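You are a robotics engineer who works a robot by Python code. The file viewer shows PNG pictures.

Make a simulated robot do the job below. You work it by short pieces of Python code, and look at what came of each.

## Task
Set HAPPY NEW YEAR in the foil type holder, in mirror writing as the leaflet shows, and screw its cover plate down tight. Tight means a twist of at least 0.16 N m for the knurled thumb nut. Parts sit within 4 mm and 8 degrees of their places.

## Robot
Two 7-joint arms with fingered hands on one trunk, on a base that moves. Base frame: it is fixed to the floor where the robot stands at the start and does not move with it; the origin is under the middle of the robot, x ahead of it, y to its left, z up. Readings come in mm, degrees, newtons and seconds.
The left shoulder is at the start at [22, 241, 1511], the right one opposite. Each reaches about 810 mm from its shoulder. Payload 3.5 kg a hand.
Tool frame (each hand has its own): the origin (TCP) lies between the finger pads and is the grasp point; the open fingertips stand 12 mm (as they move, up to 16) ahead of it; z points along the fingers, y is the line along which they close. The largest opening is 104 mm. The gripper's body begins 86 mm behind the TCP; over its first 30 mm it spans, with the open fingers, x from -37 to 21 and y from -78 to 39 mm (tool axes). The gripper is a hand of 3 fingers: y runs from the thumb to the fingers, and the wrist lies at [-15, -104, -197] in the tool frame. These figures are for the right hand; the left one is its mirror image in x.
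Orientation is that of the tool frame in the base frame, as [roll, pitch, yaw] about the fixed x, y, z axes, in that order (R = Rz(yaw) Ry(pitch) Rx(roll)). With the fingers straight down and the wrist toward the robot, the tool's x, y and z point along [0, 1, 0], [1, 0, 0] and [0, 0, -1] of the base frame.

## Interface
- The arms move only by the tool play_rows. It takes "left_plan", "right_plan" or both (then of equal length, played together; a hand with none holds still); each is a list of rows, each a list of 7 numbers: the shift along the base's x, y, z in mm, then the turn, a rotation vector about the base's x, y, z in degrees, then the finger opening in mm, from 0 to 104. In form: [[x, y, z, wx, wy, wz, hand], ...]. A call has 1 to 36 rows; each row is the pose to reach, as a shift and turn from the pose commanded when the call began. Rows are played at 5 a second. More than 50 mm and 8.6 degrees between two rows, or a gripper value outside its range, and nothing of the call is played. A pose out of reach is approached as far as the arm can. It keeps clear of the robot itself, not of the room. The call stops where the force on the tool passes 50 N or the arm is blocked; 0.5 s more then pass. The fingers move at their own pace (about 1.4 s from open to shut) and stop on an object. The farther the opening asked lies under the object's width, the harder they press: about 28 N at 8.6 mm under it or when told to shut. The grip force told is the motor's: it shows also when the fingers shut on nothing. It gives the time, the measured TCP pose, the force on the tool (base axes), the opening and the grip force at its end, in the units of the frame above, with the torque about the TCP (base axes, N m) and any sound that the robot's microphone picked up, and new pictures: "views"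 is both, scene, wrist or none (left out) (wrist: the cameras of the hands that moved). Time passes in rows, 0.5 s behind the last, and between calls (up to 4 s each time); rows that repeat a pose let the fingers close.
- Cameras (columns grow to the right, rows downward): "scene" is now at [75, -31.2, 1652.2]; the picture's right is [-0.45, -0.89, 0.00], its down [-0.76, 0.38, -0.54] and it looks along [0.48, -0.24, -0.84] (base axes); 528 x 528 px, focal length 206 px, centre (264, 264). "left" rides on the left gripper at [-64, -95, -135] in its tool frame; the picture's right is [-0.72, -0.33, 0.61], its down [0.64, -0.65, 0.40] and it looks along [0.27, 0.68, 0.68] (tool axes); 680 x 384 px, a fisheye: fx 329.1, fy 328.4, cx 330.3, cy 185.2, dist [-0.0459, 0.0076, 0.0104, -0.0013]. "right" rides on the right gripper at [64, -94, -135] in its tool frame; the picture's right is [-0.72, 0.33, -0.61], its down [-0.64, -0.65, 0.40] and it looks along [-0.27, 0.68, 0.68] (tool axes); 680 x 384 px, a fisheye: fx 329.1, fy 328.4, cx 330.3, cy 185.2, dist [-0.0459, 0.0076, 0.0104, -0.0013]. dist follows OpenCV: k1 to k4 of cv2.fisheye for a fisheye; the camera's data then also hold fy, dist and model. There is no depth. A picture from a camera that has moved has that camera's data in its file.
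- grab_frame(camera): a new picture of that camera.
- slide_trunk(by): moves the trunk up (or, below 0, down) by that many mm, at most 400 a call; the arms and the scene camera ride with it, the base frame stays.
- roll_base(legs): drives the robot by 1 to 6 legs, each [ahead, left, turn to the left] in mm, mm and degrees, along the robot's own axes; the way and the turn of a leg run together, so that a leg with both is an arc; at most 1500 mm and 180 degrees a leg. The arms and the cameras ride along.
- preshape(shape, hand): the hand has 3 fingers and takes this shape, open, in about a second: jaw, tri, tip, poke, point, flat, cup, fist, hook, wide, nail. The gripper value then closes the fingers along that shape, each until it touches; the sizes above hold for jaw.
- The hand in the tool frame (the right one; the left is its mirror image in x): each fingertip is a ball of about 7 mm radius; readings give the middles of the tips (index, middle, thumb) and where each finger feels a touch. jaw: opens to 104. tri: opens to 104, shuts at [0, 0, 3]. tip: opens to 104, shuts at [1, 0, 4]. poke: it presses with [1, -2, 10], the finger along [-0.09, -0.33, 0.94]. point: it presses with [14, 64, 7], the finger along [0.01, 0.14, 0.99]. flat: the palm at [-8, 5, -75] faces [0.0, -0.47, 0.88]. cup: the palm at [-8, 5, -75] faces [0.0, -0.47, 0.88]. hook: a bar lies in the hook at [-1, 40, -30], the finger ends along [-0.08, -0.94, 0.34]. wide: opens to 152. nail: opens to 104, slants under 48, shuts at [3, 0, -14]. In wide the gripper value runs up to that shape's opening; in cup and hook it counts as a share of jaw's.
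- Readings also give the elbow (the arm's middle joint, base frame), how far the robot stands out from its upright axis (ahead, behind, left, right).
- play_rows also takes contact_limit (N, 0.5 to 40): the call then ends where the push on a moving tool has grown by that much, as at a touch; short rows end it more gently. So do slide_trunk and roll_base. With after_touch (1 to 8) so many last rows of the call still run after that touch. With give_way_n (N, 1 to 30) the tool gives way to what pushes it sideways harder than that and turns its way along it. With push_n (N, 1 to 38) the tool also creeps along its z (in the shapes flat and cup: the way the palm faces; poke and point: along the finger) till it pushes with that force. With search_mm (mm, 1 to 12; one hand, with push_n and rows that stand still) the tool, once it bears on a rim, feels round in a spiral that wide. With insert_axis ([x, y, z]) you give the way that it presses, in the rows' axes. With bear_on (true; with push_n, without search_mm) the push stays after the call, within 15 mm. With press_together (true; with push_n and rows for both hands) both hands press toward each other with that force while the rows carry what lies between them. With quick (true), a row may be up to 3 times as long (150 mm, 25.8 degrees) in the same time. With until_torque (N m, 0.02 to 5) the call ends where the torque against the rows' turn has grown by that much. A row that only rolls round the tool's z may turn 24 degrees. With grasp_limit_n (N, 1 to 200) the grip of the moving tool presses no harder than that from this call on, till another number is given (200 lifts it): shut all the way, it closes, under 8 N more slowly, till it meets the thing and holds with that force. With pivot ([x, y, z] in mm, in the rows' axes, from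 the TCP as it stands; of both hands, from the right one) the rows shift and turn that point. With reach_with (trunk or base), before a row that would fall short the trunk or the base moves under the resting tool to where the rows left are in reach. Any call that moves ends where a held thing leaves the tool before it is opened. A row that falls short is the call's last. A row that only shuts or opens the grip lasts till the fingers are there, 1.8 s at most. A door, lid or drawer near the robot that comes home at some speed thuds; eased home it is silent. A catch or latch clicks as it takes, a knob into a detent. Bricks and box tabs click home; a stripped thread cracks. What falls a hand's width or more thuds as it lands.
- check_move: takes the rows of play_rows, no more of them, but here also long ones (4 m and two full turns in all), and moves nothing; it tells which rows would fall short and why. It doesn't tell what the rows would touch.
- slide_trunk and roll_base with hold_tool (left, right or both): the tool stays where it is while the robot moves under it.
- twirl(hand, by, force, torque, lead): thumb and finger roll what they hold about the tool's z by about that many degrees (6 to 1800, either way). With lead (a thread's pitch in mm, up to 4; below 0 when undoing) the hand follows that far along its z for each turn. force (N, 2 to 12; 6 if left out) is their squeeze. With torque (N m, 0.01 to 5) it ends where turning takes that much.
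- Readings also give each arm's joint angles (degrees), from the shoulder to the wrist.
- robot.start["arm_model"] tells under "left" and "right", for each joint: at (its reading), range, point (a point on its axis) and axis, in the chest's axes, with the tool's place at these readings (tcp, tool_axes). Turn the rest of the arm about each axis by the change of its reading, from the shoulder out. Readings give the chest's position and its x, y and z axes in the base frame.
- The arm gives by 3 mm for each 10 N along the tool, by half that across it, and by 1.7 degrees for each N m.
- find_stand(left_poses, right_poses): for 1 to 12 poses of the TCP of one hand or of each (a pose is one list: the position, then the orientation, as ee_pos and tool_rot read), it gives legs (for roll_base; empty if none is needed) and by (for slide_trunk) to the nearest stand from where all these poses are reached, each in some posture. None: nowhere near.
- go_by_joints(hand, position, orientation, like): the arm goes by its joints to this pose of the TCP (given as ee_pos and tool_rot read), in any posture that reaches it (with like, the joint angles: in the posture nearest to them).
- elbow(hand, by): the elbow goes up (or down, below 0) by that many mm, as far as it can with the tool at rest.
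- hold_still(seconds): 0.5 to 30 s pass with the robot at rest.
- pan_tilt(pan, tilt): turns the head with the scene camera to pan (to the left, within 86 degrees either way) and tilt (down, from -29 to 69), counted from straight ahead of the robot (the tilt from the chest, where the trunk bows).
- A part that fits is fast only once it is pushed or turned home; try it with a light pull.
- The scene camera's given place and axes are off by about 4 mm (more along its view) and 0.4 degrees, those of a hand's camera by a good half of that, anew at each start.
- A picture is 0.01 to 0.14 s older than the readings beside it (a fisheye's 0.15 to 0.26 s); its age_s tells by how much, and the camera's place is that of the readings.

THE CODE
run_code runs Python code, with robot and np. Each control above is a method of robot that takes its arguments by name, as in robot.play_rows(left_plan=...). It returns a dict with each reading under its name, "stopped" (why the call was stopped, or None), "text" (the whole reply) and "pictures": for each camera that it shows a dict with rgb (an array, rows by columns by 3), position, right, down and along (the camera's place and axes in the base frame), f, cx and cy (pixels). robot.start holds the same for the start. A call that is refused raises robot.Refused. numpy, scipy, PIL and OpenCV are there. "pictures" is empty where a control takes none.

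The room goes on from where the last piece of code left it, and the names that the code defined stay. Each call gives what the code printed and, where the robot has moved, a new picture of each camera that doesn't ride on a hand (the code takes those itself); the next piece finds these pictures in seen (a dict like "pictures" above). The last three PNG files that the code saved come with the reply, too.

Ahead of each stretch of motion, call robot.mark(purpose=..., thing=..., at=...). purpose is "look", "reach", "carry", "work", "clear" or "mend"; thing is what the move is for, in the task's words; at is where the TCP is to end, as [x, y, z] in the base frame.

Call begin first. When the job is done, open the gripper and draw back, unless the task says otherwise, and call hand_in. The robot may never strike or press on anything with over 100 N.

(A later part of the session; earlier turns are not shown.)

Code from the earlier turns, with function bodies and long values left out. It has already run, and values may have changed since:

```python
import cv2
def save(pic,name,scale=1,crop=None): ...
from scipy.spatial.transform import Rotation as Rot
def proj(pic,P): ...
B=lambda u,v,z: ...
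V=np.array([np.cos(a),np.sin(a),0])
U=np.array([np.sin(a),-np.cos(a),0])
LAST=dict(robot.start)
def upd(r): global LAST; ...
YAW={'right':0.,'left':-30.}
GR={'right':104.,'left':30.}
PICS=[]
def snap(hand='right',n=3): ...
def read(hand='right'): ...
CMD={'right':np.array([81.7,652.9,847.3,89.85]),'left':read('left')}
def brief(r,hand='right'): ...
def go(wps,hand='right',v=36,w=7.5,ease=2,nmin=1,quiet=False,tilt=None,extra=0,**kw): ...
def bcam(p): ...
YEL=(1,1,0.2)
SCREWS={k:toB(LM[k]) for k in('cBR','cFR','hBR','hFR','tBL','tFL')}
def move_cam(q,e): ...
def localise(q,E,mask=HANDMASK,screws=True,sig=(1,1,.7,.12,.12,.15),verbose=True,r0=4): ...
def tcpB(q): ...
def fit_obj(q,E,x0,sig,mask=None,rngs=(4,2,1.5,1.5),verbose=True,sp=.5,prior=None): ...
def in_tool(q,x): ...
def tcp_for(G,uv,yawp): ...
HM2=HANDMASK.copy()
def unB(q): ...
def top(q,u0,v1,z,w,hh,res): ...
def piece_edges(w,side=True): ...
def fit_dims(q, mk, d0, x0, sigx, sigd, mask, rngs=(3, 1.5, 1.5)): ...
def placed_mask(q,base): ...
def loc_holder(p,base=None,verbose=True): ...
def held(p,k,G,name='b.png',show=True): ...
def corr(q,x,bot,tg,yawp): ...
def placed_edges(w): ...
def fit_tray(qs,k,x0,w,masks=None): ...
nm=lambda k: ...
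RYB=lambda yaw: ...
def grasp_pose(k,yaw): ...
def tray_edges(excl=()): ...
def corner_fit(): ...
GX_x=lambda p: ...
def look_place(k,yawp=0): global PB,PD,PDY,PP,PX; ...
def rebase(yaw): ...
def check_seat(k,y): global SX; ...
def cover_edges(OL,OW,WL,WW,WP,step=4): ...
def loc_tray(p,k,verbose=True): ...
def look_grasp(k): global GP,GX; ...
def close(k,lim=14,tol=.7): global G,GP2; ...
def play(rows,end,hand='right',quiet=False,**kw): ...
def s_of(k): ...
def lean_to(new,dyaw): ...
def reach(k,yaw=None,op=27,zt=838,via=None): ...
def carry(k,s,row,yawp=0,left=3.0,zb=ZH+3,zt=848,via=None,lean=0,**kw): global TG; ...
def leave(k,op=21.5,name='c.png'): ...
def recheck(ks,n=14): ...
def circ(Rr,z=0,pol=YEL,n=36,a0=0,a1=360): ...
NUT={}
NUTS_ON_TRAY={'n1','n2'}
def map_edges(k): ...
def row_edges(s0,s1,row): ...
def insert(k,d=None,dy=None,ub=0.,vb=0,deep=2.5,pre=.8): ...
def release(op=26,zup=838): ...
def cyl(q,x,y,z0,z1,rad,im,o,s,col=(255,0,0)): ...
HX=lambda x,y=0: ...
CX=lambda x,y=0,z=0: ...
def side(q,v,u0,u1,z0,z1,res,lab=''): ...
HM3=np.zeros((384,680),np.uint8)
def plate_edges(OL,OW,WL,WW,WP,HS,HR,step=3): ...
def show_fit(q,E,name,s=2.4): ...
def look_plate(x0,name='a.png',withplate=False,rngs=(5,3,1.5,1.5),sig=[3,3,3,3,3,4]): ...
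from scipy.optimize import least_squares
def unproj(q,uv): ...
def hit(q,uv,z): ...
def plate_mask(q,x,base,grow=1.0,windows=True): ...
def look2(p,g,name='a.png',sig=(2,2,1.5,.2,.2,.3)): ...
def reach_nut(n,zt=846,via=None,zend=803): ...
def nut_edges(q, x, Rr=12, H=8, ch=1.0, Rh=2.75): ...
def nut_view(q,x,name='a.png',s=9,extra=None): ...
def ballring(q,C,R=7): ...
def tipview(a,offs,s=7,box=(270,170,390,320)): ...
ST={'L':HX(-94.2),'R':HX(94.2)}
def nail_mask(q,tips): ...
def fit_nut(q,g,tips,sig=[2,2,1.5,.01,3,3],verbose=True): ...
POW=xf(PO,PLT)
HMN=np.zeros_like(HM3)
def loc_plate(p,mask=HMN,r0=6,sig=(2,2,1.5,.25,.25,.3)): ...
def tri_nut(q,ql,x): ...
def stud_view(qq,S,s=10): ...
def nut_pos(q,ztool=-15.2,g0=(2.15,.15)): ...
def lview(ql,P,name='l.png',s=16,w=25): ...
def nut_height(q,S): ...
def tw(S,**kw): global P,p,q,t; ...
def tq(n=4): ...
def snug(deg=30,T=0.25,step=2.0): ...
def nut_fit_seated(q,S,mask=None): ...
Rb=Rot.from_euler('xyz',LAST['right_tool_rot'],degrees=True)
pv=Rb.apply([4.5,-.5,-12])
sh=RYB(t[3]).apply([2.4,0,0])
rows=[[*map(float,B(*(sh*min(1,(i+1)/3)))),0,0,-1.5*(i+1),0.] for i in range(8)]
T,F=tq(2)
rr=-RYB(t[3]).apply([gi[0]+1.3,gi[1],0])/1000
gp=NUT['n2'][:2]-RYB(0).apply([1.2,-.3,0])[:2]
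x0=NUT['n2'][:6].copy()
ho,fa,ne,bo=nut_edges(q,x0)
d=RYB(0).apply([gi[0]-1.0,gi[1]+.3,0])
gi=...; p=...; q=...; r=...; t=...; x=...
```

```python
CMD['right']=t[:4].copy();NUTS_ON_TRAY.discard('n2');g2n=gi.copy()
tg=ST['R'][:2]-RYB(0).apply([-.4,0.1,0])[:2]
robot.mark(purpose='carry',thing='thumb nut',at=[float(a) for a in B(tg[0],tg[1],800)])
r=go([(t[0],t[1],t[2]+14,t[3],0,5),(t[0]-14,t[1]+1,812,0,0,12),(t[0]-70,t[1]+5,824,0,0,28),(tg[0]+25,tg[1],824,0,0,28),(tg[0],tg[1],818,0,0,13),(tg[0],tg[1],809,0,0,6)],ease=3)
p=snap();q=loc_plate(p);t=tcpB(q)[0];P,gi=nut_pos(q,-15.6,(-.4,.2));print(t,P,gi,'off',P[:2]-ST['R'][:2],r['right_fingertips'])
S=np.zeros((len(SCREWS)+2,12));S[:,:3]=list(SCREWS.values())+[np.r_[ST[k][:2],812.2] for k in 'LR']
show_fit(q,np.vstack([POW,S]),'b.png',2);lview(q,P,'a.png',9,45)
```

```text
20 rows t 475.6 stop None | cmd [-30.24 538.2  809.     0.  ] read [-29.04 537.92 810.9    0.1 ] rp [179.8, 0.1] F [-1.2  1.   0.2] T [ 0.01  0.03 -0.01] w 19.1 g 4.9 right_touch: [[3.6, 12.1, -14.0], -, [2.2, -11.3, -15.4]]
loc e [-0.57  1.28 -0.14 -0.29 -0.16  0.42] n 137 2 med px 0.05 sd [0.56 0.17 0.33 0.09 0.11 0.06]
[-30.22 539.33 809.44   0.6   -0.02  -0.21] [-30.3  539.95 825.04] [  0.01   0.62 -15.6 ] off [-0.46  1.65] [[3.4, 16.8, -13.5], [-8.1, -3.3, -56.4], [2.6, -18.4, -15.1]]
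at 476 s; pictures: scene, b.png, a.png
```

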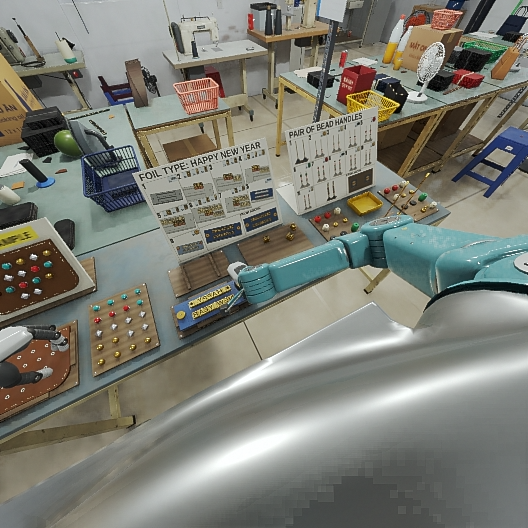

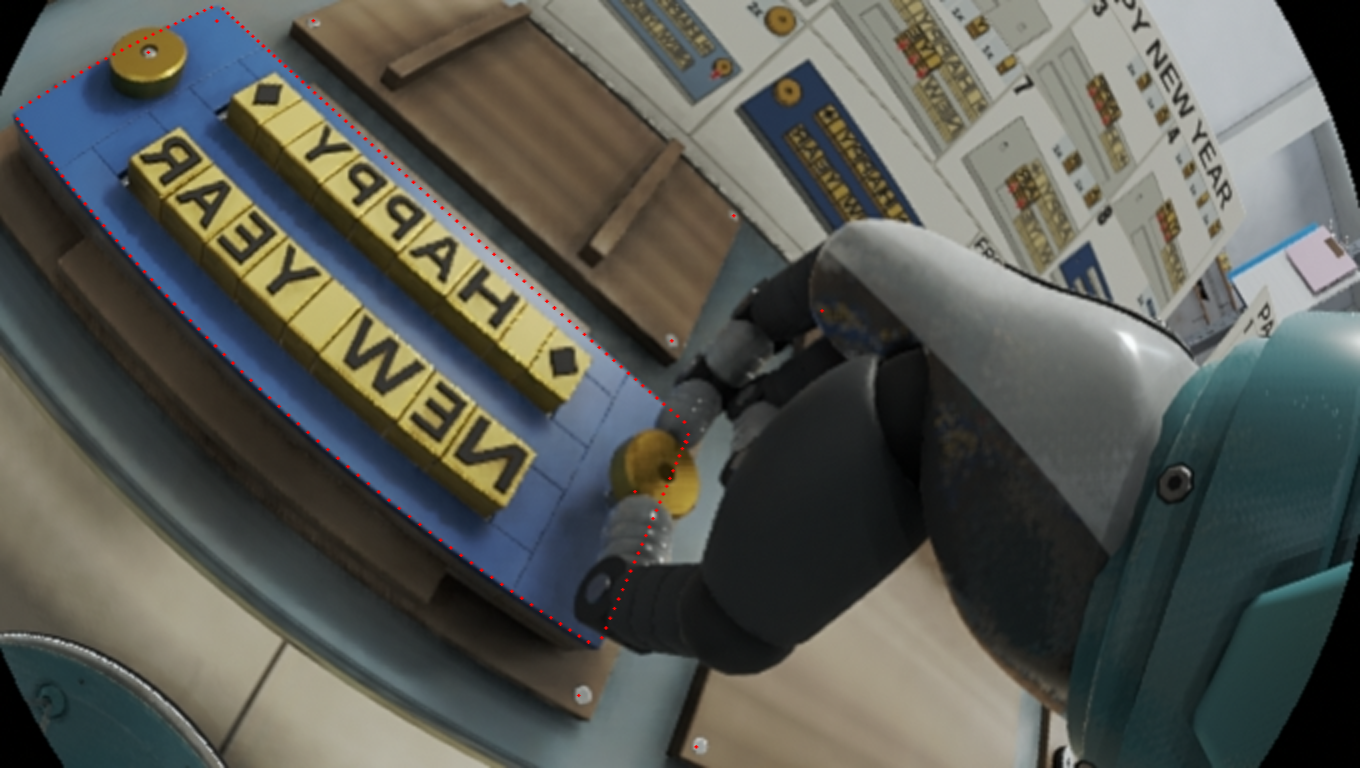

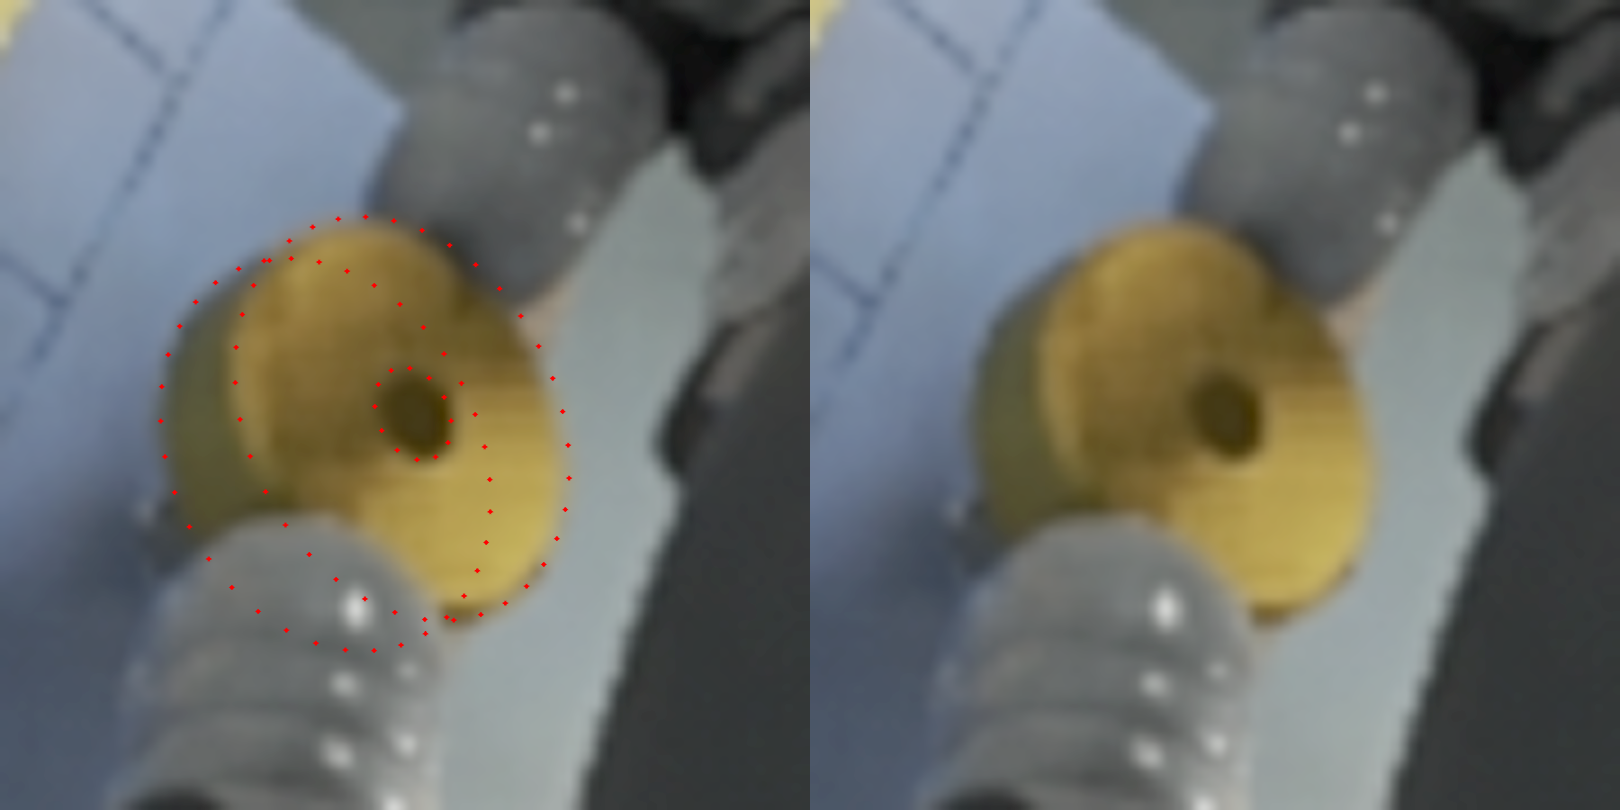

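```python
cand=[]
for i,a in enumerate(PICS[:92]):
    if 'q' not in a: continue
    qq=a['q'];c=proj(qq,np.r_[ST['R'][:2],812.2]);tt=tcpB(qq)[0]
    if 10<c[0]<670 and 10<c[1]<374 and not HM2[int(c[1]),int(c[0])] and i>50: cand.append((i,np.round(tt[:4]).tolist(),round(np.linalg.norm(qq['position']-ST['R']))))
print(cand)
HMR=np.zeros_like(HM3)
cv2.fillPoly(HMR,[(np.array([[655,425],[690,360],[730,320],[810,250],[830,215],[920,210],[1200,350],[1360,300],[1360,768],[1060,768],[1060,720],[990,670],[930,545],[790,660],[750,685],[640,665],[605,635],[572,615],[575,570],[598,530],[605,450],[630,425]])/2).astype(np.int32)],1)
sel=[c[0] for c in sorted(cand,key=lambda c:c[2])[:3]]
ims=[top(PICS[i]['q'],-100,580,812.3,95,80,8) for i in sel]+[top(q,-100,580,812.3,95,80,8)]
for im in ims:
    cv2.circle(im,(int((ST['R'][0]+100)*8),int((580-ST['R'][1])*8)),18,(255,0,0),1)
    for u in range(-100,0,10): cv2.line(im,((u+100)*8,0),((u+100)*8,640),(0,255,0),1)
    for v in range(500,580,10): cv2.line(im,(0,(580-v)*8),(760,(580-v)*8),(0,255,0),1)
save(np.vstack([np.hstack(ims[:2]),np.hstack(ims[2:])]),'a.png');print(sel)
```

```text
[(55, [90.0, 571.0, 807.0, 1.0], 169), (56, [63.0, 585.0, 806.0, 6.0], 159), (57, [65.0, 586.0, 805.0, 6.0], 159), (61, [186.0, 565.0, 810.0, 103.0], 356), (62, [183.0, 562.0, 805.0, 103.0], 350), (74, [-135.0, 518.0, 836.0, -180.0], 193), (75, [-134.0, 518.0, 814.0, 180.0], 173), (76, [-134.0, 517.0, 838.0, 180.0], 194), (79, [-150.0, 519.0, 823.0, 0.0], 268), (80, [-145.0, 520.0, 813.0, -0.0], 258), (81, [-143.0, 518.0, 837.0, -0.0], 272), (84, [-163.0, 515.0, 825.0, 0.0], 280), (85, [-161.0, 518.0, 812.0, 0.0], 270), (86, [-161.0, 519.0, 837.0, 0.0], 284), (89, [-183.0, 519.0, 825.0, 0.0], 292), (90, [-178.0, 519.0, 812.0, -0.0], 282), (91, [-178.0, 516.0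, 838.0, -0.0], 297)]
[56, 57, 55]
at 476 s; pictures: a.png
```

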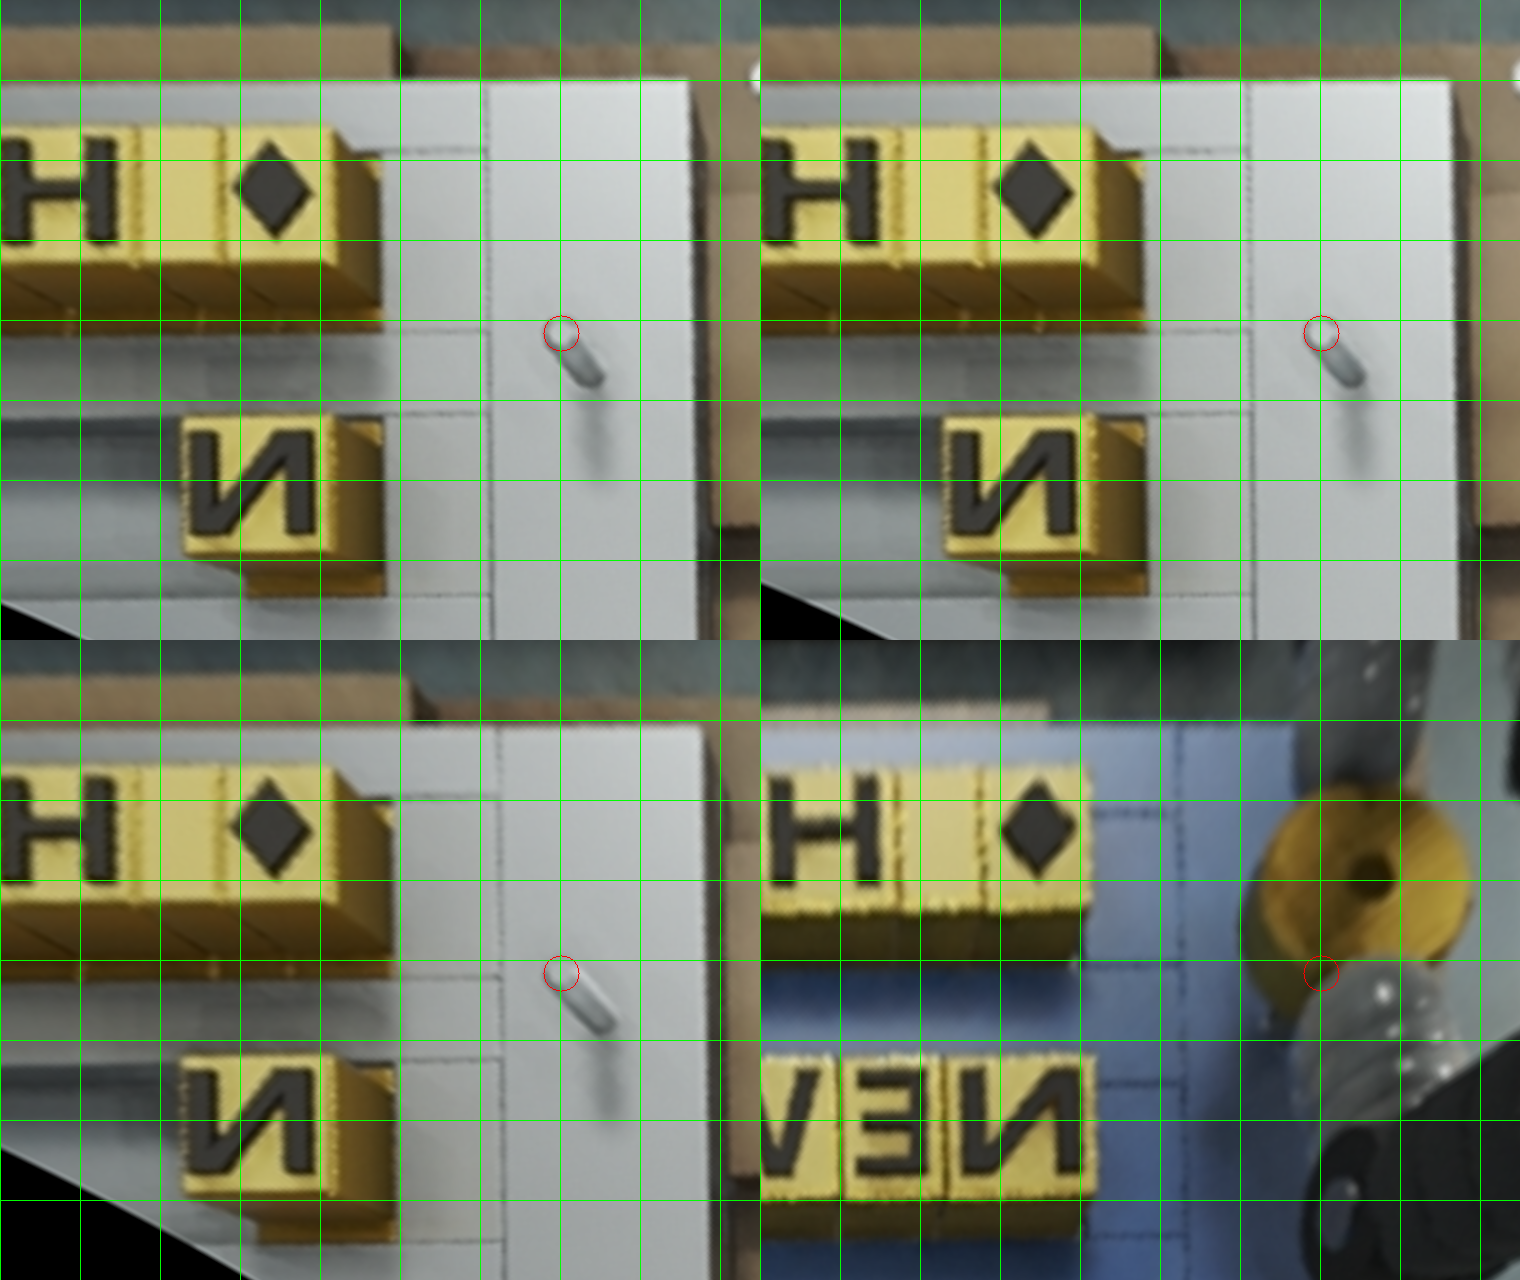

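```python
CMD['right']=t[:4].copy()
r=go([(t[0]+.75,t[1]-.9,t[2]-3,t[3],0,1.6)],ease=0)
p=snap();q=loc_plate(p,HMR);t=tcpB(q)[0];P,gi=nut_pos(q,-16.2,(.3,.1));off=P[:2]-ST['R'][:2]-[0,.3];print(t,P,gi,'off',off)
CMD['right']=t[:4].copy()
if np.linalg.norm(off)<1.3:
    o=off*(abs(off)>.25)
    r=go([(t[0]-o[0],t[1]-o[1],t[2]-.8,t[3],0,1.),(t[0]-o[0],t[1]-o[1],t[2]-9,t[3],0,.9)],ease=0,contact_limit=1.8)
    p=snap();q=loc_plate(p,HMR);t=tcpB(q)[0];P,gi=nut_pos(q,-16.2,(.3,.1));print(t,P,gi,'off',P[:2]-ST['R'][:2],nut_height(q,ST['R']))
lview(q,P,'a.png',9,45)
```

```text
3 rows t 476.4 stop None | cmd [-29.47 538.43 806.44   0.6 ] read [-27.53 536.94 807.7    0.1 ] rp [179.8, 0.1] F [-0.5 -0.6 -0.3] T [-0.    0.03  0.  ] w 19.1 g 5.1 right_touch: [[3.5, 11.9, -14.1], -, [1.6, -12.0, -15.1]]
loc e [-2.    0.86  1.49 -0.29 -0.17  0.43] n 91 3 med px 0.09 sd [0.72 0.21 0.38 0.11 0.14 0.08]
[-30.4  538.18 807.     0.53   0.13  -0.28] [-30.79 538.21 823.2 ] [  0.31   0.07 -16.2 ] off [-0.96 -0.39]
11 rows t 478.2 stop stopped in row 6 (right hand): the force on the tool changed by as much as was asked; the commanded pose now lies on the row's line, as far along as the tool got | cmd [-26.78 537.48 803.8    0.1 ] read [-26.78 537.48 803.8    0.1 ] rp [179.8, 0.1] F [0.4 0.2 0.3] T [-0.01 -0.02  0.01] w 18.9 g 5.0 right_touch: [[3.0, 11.3, -13.4], -, [2.3, -13.5, -14.1]]
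loc e [ 0.6   1.37 -1.82 -0.23 -0.18  0.49] n 123 3 med px 0.06 sd [0.59 0.17 0.32 0.09 0.11 0.07]
[-28.46 538.47 802.66   0.52   0.06  -0.27] [-28.94 538.51 818.86] [  0.41   0.06 -16.2 ] off [0.9  0.21] [-29.61 538.16 819.32]
at 478 s; pictures: scene, a.png
```

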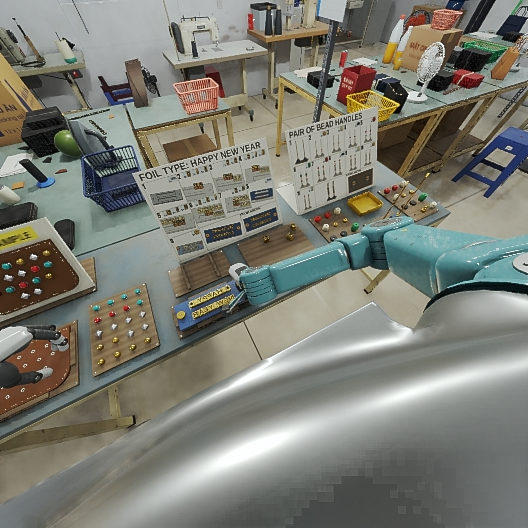

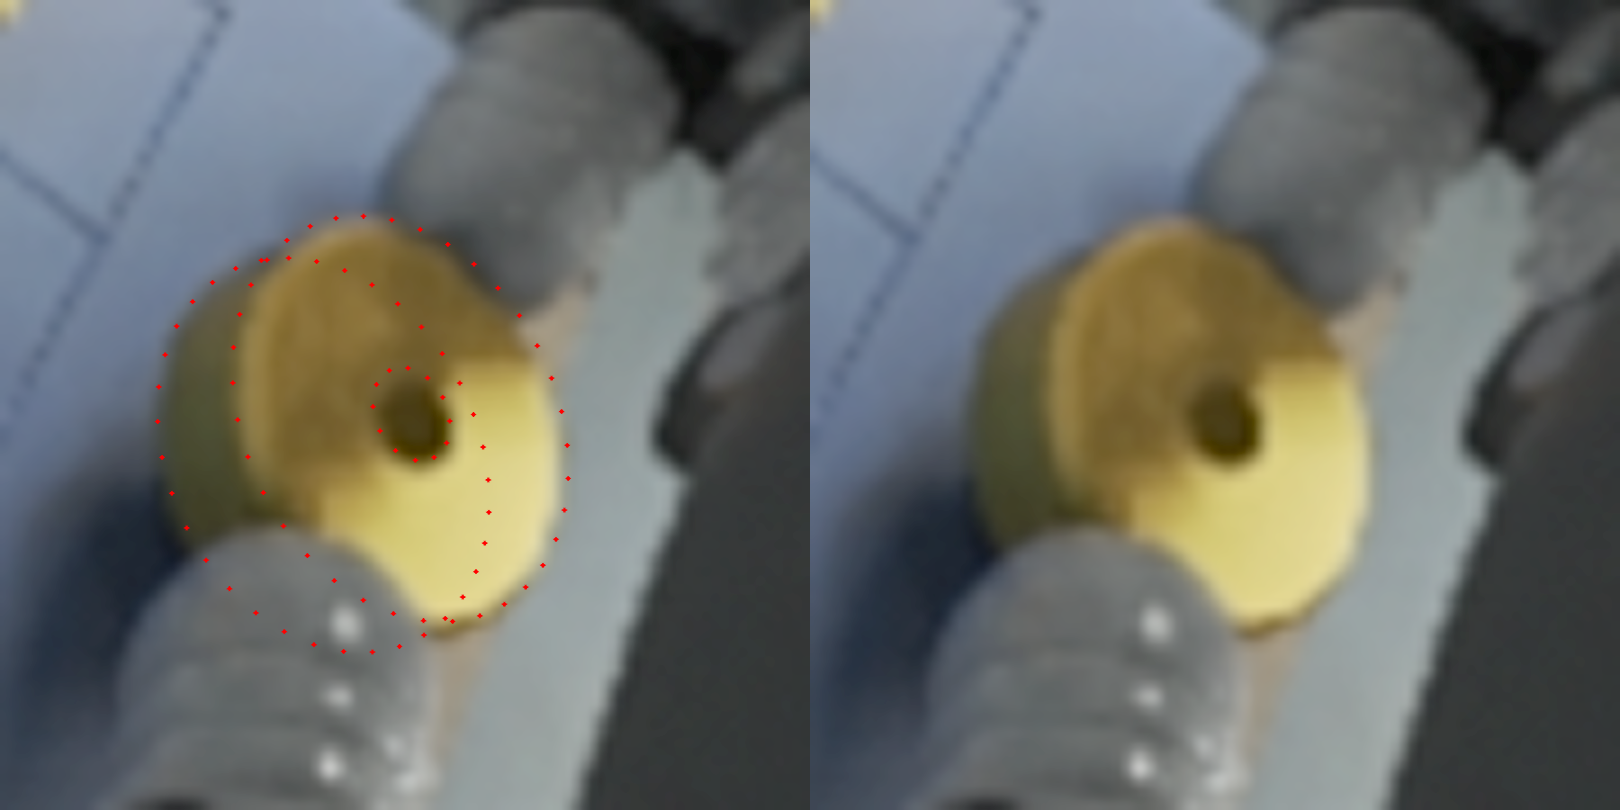

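```python
iref=len(PICS)-3;print(tcpB(PICS[iref]['q'])[0])
REFQ=PICS[iref]['q']
def typefix(q,boxes=[(-100,562,41,15),(-100,527,41,15),(-160,561,50,14),(-160,526,50,14)],verbose=True):
    # refine the camera on the type faces, against the checked picture
    P0=[];UV=[]
    for (u0,v1,w,hh) in boxes:
        a=cv2.cvtColor(top(REFQ,u0,v1,812.6,w,hh,8),cv2.COLOR_RGB2GRAY).astype(np.float32)
        b=cv2.cvtColor(top(q,u0-4,v1+4,812.6,w+8,hh+8,8),cv2.COLOR_RGB2GRAY).astype(np.float32)
        m=cv2.matchTemplate(b,a,cv2.TM_CCOEFF_NORMED);j,i=np.unravel_index(m.argmax(),m.shape)
        du,dv=(i-32)/8,-(j-32)/8
        if verbose: print('shift',du,dv,round(float(m.max()),2),end=' | ')
        if m.max()>.6:
            c=np.array([u0+w/2,v1-hh/2,812.6]);P0.append(c);UV.append(proj(q,c+[du,dv,0]))
    s=least_squares(lambda e:np.r_[(proj(move_cam(q,e),np.array(P0))-np.array(UV)).ravel()/.2,e/[1,1,.6,.1,.1,.1]],np.zeros(6))
    return move_cam(q,s.x)
for a in PICS[-2:]:
    qq=typefix(a['q']);print(tcpB(qq)[0],nut_pos(qq,-16.2,(.3,.1))[0]-np.r_[ST['R'][:2],0])
q=qq;t=tcpB(q)[0]
def fit_nut2(q,P,tips,sig=[2,2,.6,.01,6,6]):
    x=np.r_[P,0,0,0];d=q['position']-P;a=np.degrees(np.arctan2(d[1],d[0]));o=np.zeros(3)
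    E=np.vstack([circ(2.7,0,-np.array([1,1,0.])/1.414,16),circ(11.6,-.45,YEL,26,a+80,a+280),circ(11.7,-8.5,YEL,14,a-75,a+10),circ(12,-1.3,-np.array([1,1,0.])/1.414*-1,12,a-70,a+10)])
    x,uv=fit_obj(q,E,x,sig,nail_mask(q,tips),rngs=(3,1.5,1.5));return x
for a,z in ((PICS[iref],-16.2),(PICS[-2],-16.2),(PICS[-1],-16.2),(PICS[iref-1],-17)):
    x=fit_nut2(a['q'],nut_pos(a['q'],z,(.3,.1))[0],a['tips'])
```

```text
[-30.22 539.33 809.44   0.6   -0.02  -0.21]
shift -0.375 -0.125 0.99 | shift -0.5 -0.125 0.98 | shift -0.375 -0.125 0.99 | shift -0.375 0.0 0.99 | [-29.98 538.2  807.18   0.56   0.14  -0.3 ] [ -0.53  -0.07 823.38]
shift -0.375 0.0 0.99 | shift -0.375 0.0 0.98 | shift -0.375 0.0 0.99 | shift -0.375 0.0 0.99 | [-28.08 538.47 802.67   0.51   0.06  -0.27] [  1.27   0.2  818.87]
fit [-29.39 541.04 823.62  -0.    -2.07   1.47] n 47 / 68 med px 0.29 sd [0.64 1.07 1.29 0.01 1.29 1.11]
fit [-30.12 538.95 822.23   0.    -2.34   2.34] n 47 / 68 med px 0.22 sd [0.51 0.84 1.01 0.01 1.16 0.95]
fit [-28.1  538.73 818.23  -0.    -0.13   5.59] n 54 / 68 med px 0.39 sd [0.37 0.61 0.75 0.01 1.09 0.84]
fit [237.65 519.75 794.88  -0.    -2.24   1.02] n 50 / 68 med px 0.24 sd [0.46 0.74 0.9  0.01 1.   0.87]
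at 478 s; pictures: none, as the robot has not moved
```

```python
CMD['right']=t[:4].copy()
r=go([(t[0]-1.3,t[1]-.1,t[2]+.2,t[3],0,.7)],ease=0)
p=snap();q=typefix(loc_plate(p,HMR),verbose=False);t=tcpB(q)[0];P,gi=nut_pos(q,-16.2,(.3,.1));print(t,P,gi,'off',P[:2]-ST['R'][:2]);x=fit_nut2(q,P,p['tips'])
CMD['right']=t[:4].copy()
if abs(P[0]-ST['R'][0])<.7:
    r=go([(t[0],t[1],t[2]-5,t[3],0,.8)],ease=0,contact_limit=1.8)
    p=snap();q=typefix(loc_plate(p,HMR),verbose=False);t=tcpB(q)[0];P,gi=nut_pos(q,-16.2,(.3,.1));print(t,P,gi,'off',P[:2]-ST['R'][:2],nut_height(q,ST['R']));x=fit_nut2(q,P,p['tips'])
lview(q,P,'a.png',9,45)
```

```text
2 rows t 479.0 stop None | cmd [-29.38 538.37 802.87   0.51] read [-28.89 537.33 805.     0.1 ] rp [179.8, 0.1] F [0.1 1.6 0.9] T [0.01 0.01 0.01] w 18.9 g 4.9 right_touch: [[2.9, 11.5, -12.7], -, [2.0, -12.2, -14.3]]
loc e [-0.72  1.48  0.6  -0.2  -0.25  0.42] n 84 4 med px 0.16 sd [0.74 0.18 0.34 0.1  0.14 0.08]
[-28.59 537.47 803.85   0.49   0.15  -0.34] [-29.56 537.08 820.04] [  0.88  -0.34 -16.2 ] off [ 0.28 -1.22]
fit [-28.38 537.36 819.55  -0.     1.79   4.84] n 52 / 68 med px 0.33 sd [0.35 0.58 0.7  0.01 1.15 0.84]
7 rows t 480.8 stop stopped in row 6 (right hand): the force on the tool changed by as much as was asked; the commanded pose now lies on the row's line, as far along as the tool got | cmd [-27.89 538.53 800.3    0.1 ] read [-27.89 538.53 800.3    0.1 ] rp [179.9, 0.1] F [ 0.   0.7 -1.6] T [-0.02  0.   -0.03] w 19.0 g 5.2 right_touch: [[1.9, 11.7, -13.8], -, [1.6, -11.7, -13.7]]
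loc e [ 0.24  2.57  0.23 -0.37 -0.08  0.66] n 79 2 med px 0.07 sd [0.77 0.2  0.39 0.11 0.15 0.08]
[-29.75 538.86 799.6    0.73  -0.21  -0.23] [-29.88 538.71 815.8 ] [  0.06  -0.21 -16.2 ] off [-0.04  0.4 ] [-30.05 538.43 816.14]
fit [-28.62 540.04 814.05  -0.    -1.44   0.01] n 54 / 68 med px 0.25 sd [0.48 0.81 1.   0.01 1.1  0.94]
at 481 s; pictures: scene, a.png
```

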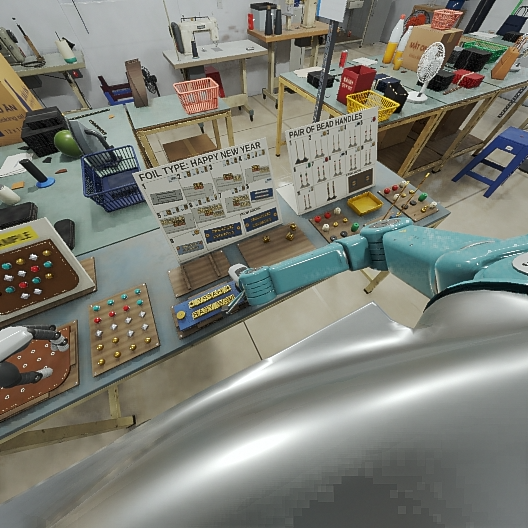

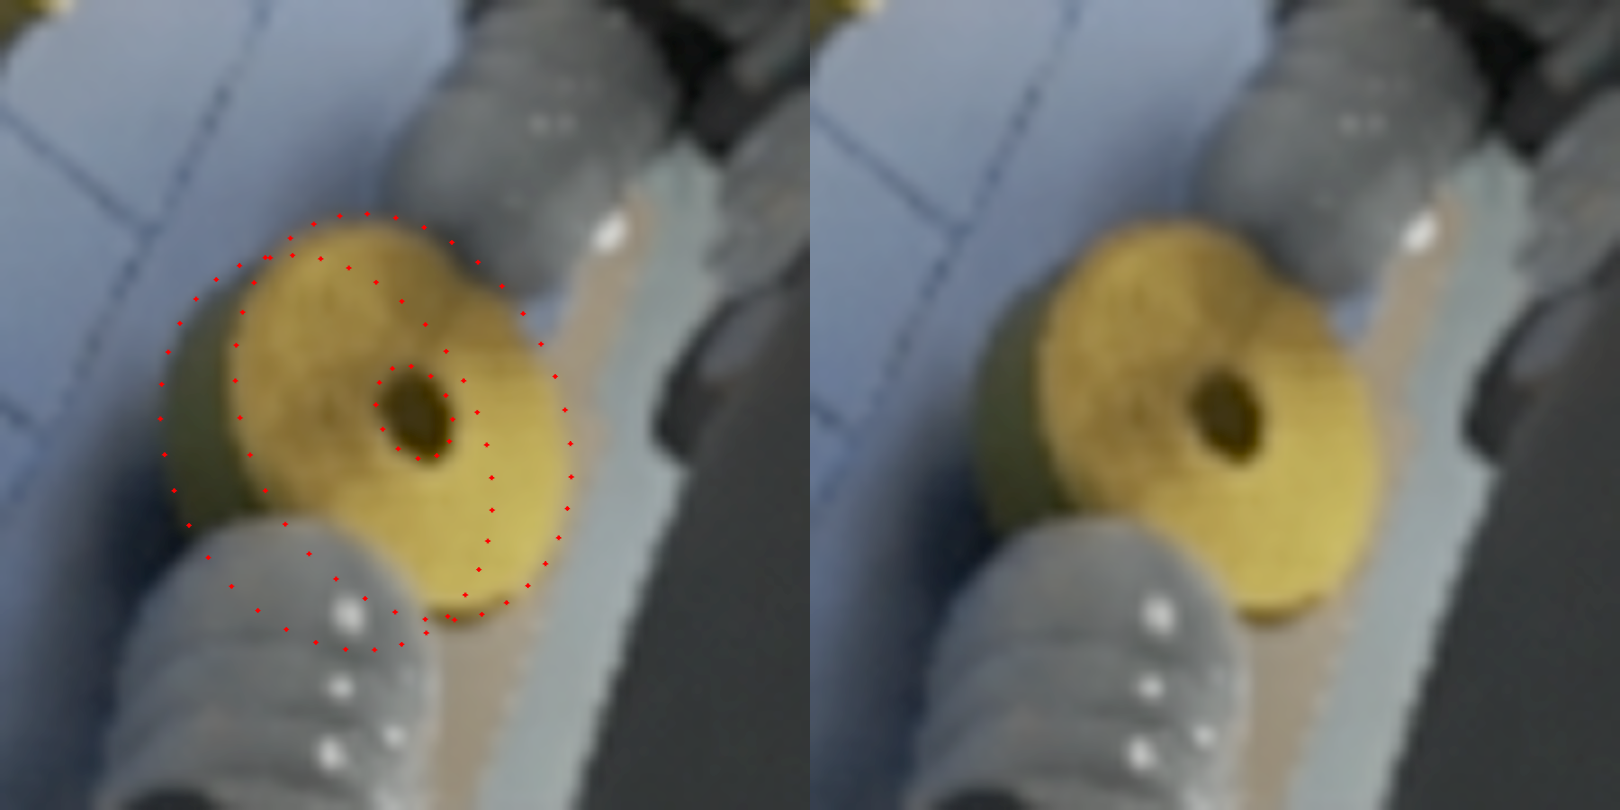

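```python
robot.mark(purpose='work',thing='thumb nut',at=[float(a) for a in B(t[0],t[1],797.5)])
def tw2(**kw):
    global p,q,t,P
    r=upd(robot.twirl(hand='right',**kw))
    print([l for l in r['text'].split('\n') if not l.startswith(('left_','chest','head','stands','robot x','trunk','right_elbow','right_joint'))],r['stopped'])
    p=snap();q=typefix(loc_plate(p,HMR),verbose=False);p['q']=q;t=tcpB(q)[0];x=nut_fit_seated(q,ST['R'],nail_mask(q,p['tips']))
    d=x[:3]-q['position'];s=((ST['R'][:2]-q['position'][:2])@d[:2])/(d[:2]@d[:2]);P=q['position']+s*d;print(t,'nut top',P,'stud in tool',in_tool(q,np.r_[P,0,0,0])[0])
    lview(q,P,'a.png',9,45);return r
r=tw2(by=1800,lead=0.8,torque=0.24,force=6)
```

```text
['time: 540.1', 'right_ee_pos: [505.2, -186.4, 800.4]', 'right_tool_rot: [179.8, 0.1, 66.8]', 'right_contact_force: [-0.5, 0.4, -0.6]', 'right_ft_torque: [0.02, 0.0, 0.01]', 'right_grip_width: 27.0', 'right_grasp_force: 0.1', 'right_shape: nail', 'right_fingertips: [[2.7, 20.9, -14.6], [-9.0, -2.8, -49.3], [3.3, -21.7, -14.9]]', 'fingers rolled: 991.0', 'strokes: 30'] None
loc e [ 0.2   2.05 -0.55 -0.25 -0.13  0.6 ] n 81 2 med px 0.06 sd [0.77 0.2  0.39 0.11 0.15 0.08]
[-29.7  538.23 798.06   0.66   0.04  -0.17] nut top [-29.83 538.3  812.31] stud in tool [  0.09   0.07 -14.25]
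at 540 s; pictures: scene, a.png
```

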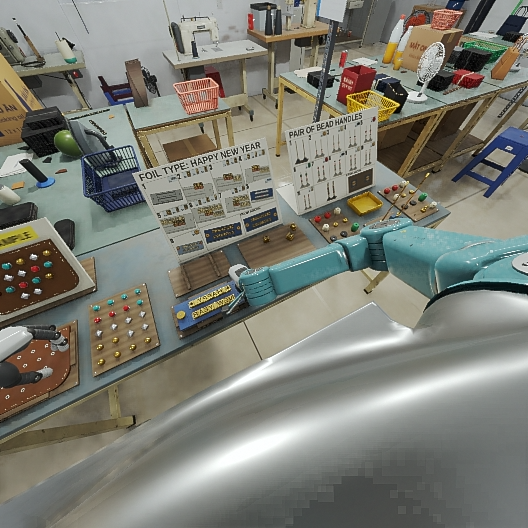

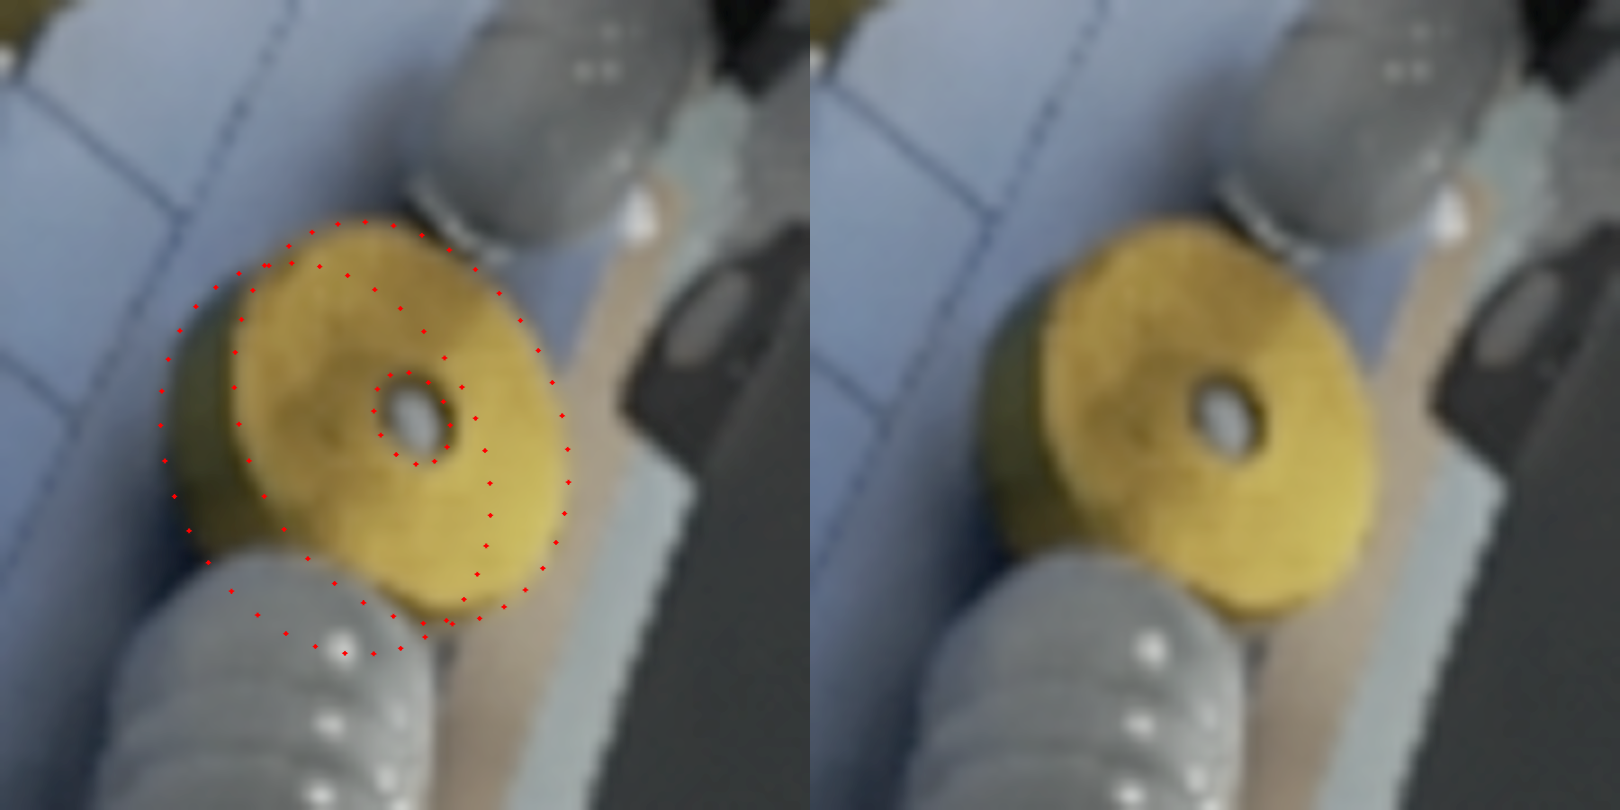

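```python
r=tw2(by=900,lead=0.3,torque=0.24,force=6)
```

```text
['time: 567.8', 'right_ee_pos: [505.3, -186.0, 803.8]', 'right_tool_rot: [179.6, -0.2, 66.8]', 'right_contact_force: [0.4, -0.4, 0.3]', 'right_ft_torque: [0.0, -0.01, 0.0]', 'right_grip_width: 41.1', 'right_grasp_force: 0.1', 'right_shape: nail', 'right_fingertips: [[1.2, 27.6, -13.5], [-10.1, -4.2, -47.4], [0.9, -29.5, -14.8]]', 'fingers rolled: 190.0', 'strokes: 7', 'stopped: the twist at the wrist rose to the torque asked for'] the twist at the wrist rose to the torque asked for
loc e [ 0.38  3.75  0.25 -0.47 -0.12  0.04] n 86 2 med px 0.07 sd [0.68 0.2  0.39 0.11 0.13 0.08]
[-29.4  538.99 802.89   0.19  -0.     0.1 ] nut top [-29.59 538.14 812.55] stud in tool [ 0.21 -0.85 -9.66]
at 568 s; pictures: scene, a.png
```

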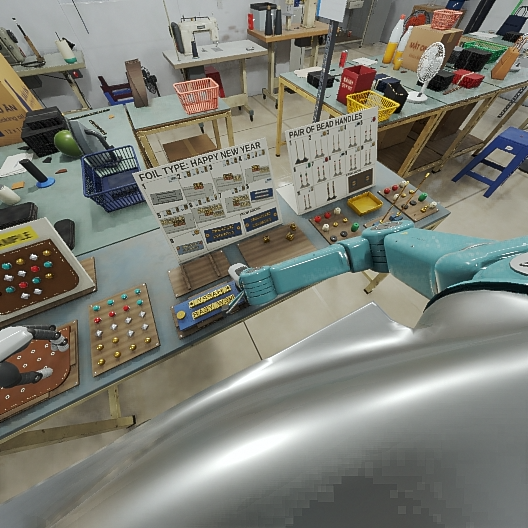

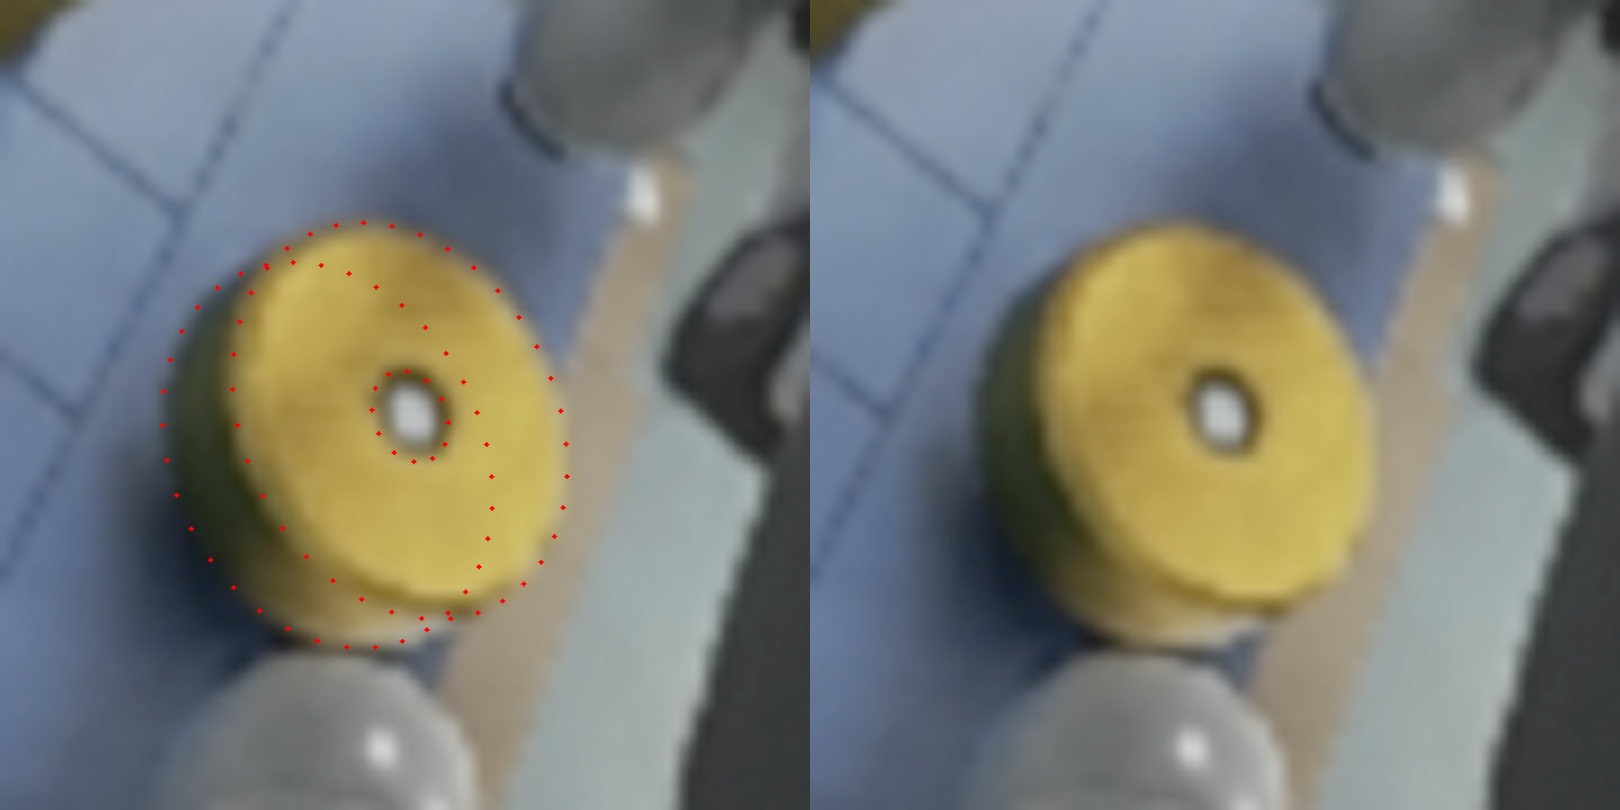

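```python
YAW['right']=0.;GR['right']=41;CMD['right']=t[:4].copy()
tg=ST['R'][:2]-RYB(t[3]).apply([0.5,0.0,0])[:2]
r=go([(tg[0],tg[1],t[2]-4.7,t[3],32,2.5)],ease=0,contact_limit=3)
r=play([[0,0,0,0,0,0,0.]]*2,list(CMD['right'])+[0],grasp_limit_n=28);print(r['right_fingertips'])
r=snug(deg=16,T=0.23,step=2.0)
p=snap();q=typefix(loc_plate(p,HMR),verbose=False);t=tcpB(q)[0]
gi=in_tool(q,np.r_[ST['R'][:2],812,0,0,0])[0];print(t,gi)
T,F=tq(2);rr=-RYB(t[3]).apply([gi[0]+1.3,gi[1],0])/1000
print(T,F,'about stud',T[2]+np.cross(rr,F)[2],LAST['right_grasp_force'],LAST.get('right_touch'))
lview(q,np.r_[ST['R'][:2],812.3],'a.png',9,45)
```

```text
2 rows t 568.7 stop None | cmd [-29.34 538.3  798.19   0.19] read [-28.05 537.15 798.3   -0.  ] rp [179.6, -0.1] F [ 0.3  0.7 -0.2] T [ 0.02  0.01 -0.01] w 34.6 g 5.0
2 rows t 570.7 stop None | cmd [-29.34 538.3  798.19   0.19] read [-28.   537.28 798.7   -0.1 ] rp [179.7, -0.3] F [ 0.4 -0.1  3.4] T [-0.02  0.01  0.02] w 18.9 g 27.6 right_touch: [[3.0, 12.6, -8.6], -, [0.7, -11.6, -9.6]]
[[2.3, 17.0, -14.3], [-9.8, -3.9, -55.5], [2.2, -17.1, -14.5]]
t 573.6 stop None | cmd [-29.04 537.92 800.2  -15.6 ] read [-29.04 537.92 800.2  -15.6 ] rp [179.6, -0.1] F [1.2 1.9 0. ] T [-0.   -0.02  0.26] w 17.1 g 28.5 right_touch: [[2.6, 12.3, -7.9], -, [0.2, -12.2, -9.3]]
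turned -15.499127339184676 [[1.7, 16.0, -13.3], [-8.8, -2.7, -58.7], [0.3, -17.5, -15.1]]
loc e [ 0.03  3.67 -0.13 -0.59 -0.29  0.59] n 86 3 med px 0.08 sd [0.62 0.62 0.89 0.34 0.12 0.08]
[-28.69 538.46 798.95 -15.05  -0.16  -0.24] [  1.    -0.47 -13.05]
[ 0.04 -0.01  0.18] [1.5  1.95 0.8 ] about stud 0.18478440958198186 27.6 [[2.4, 12.3, -7.3], None, [1.3, -12.1, -9.2]]
at 575 s; pictures: scene, a.png
```

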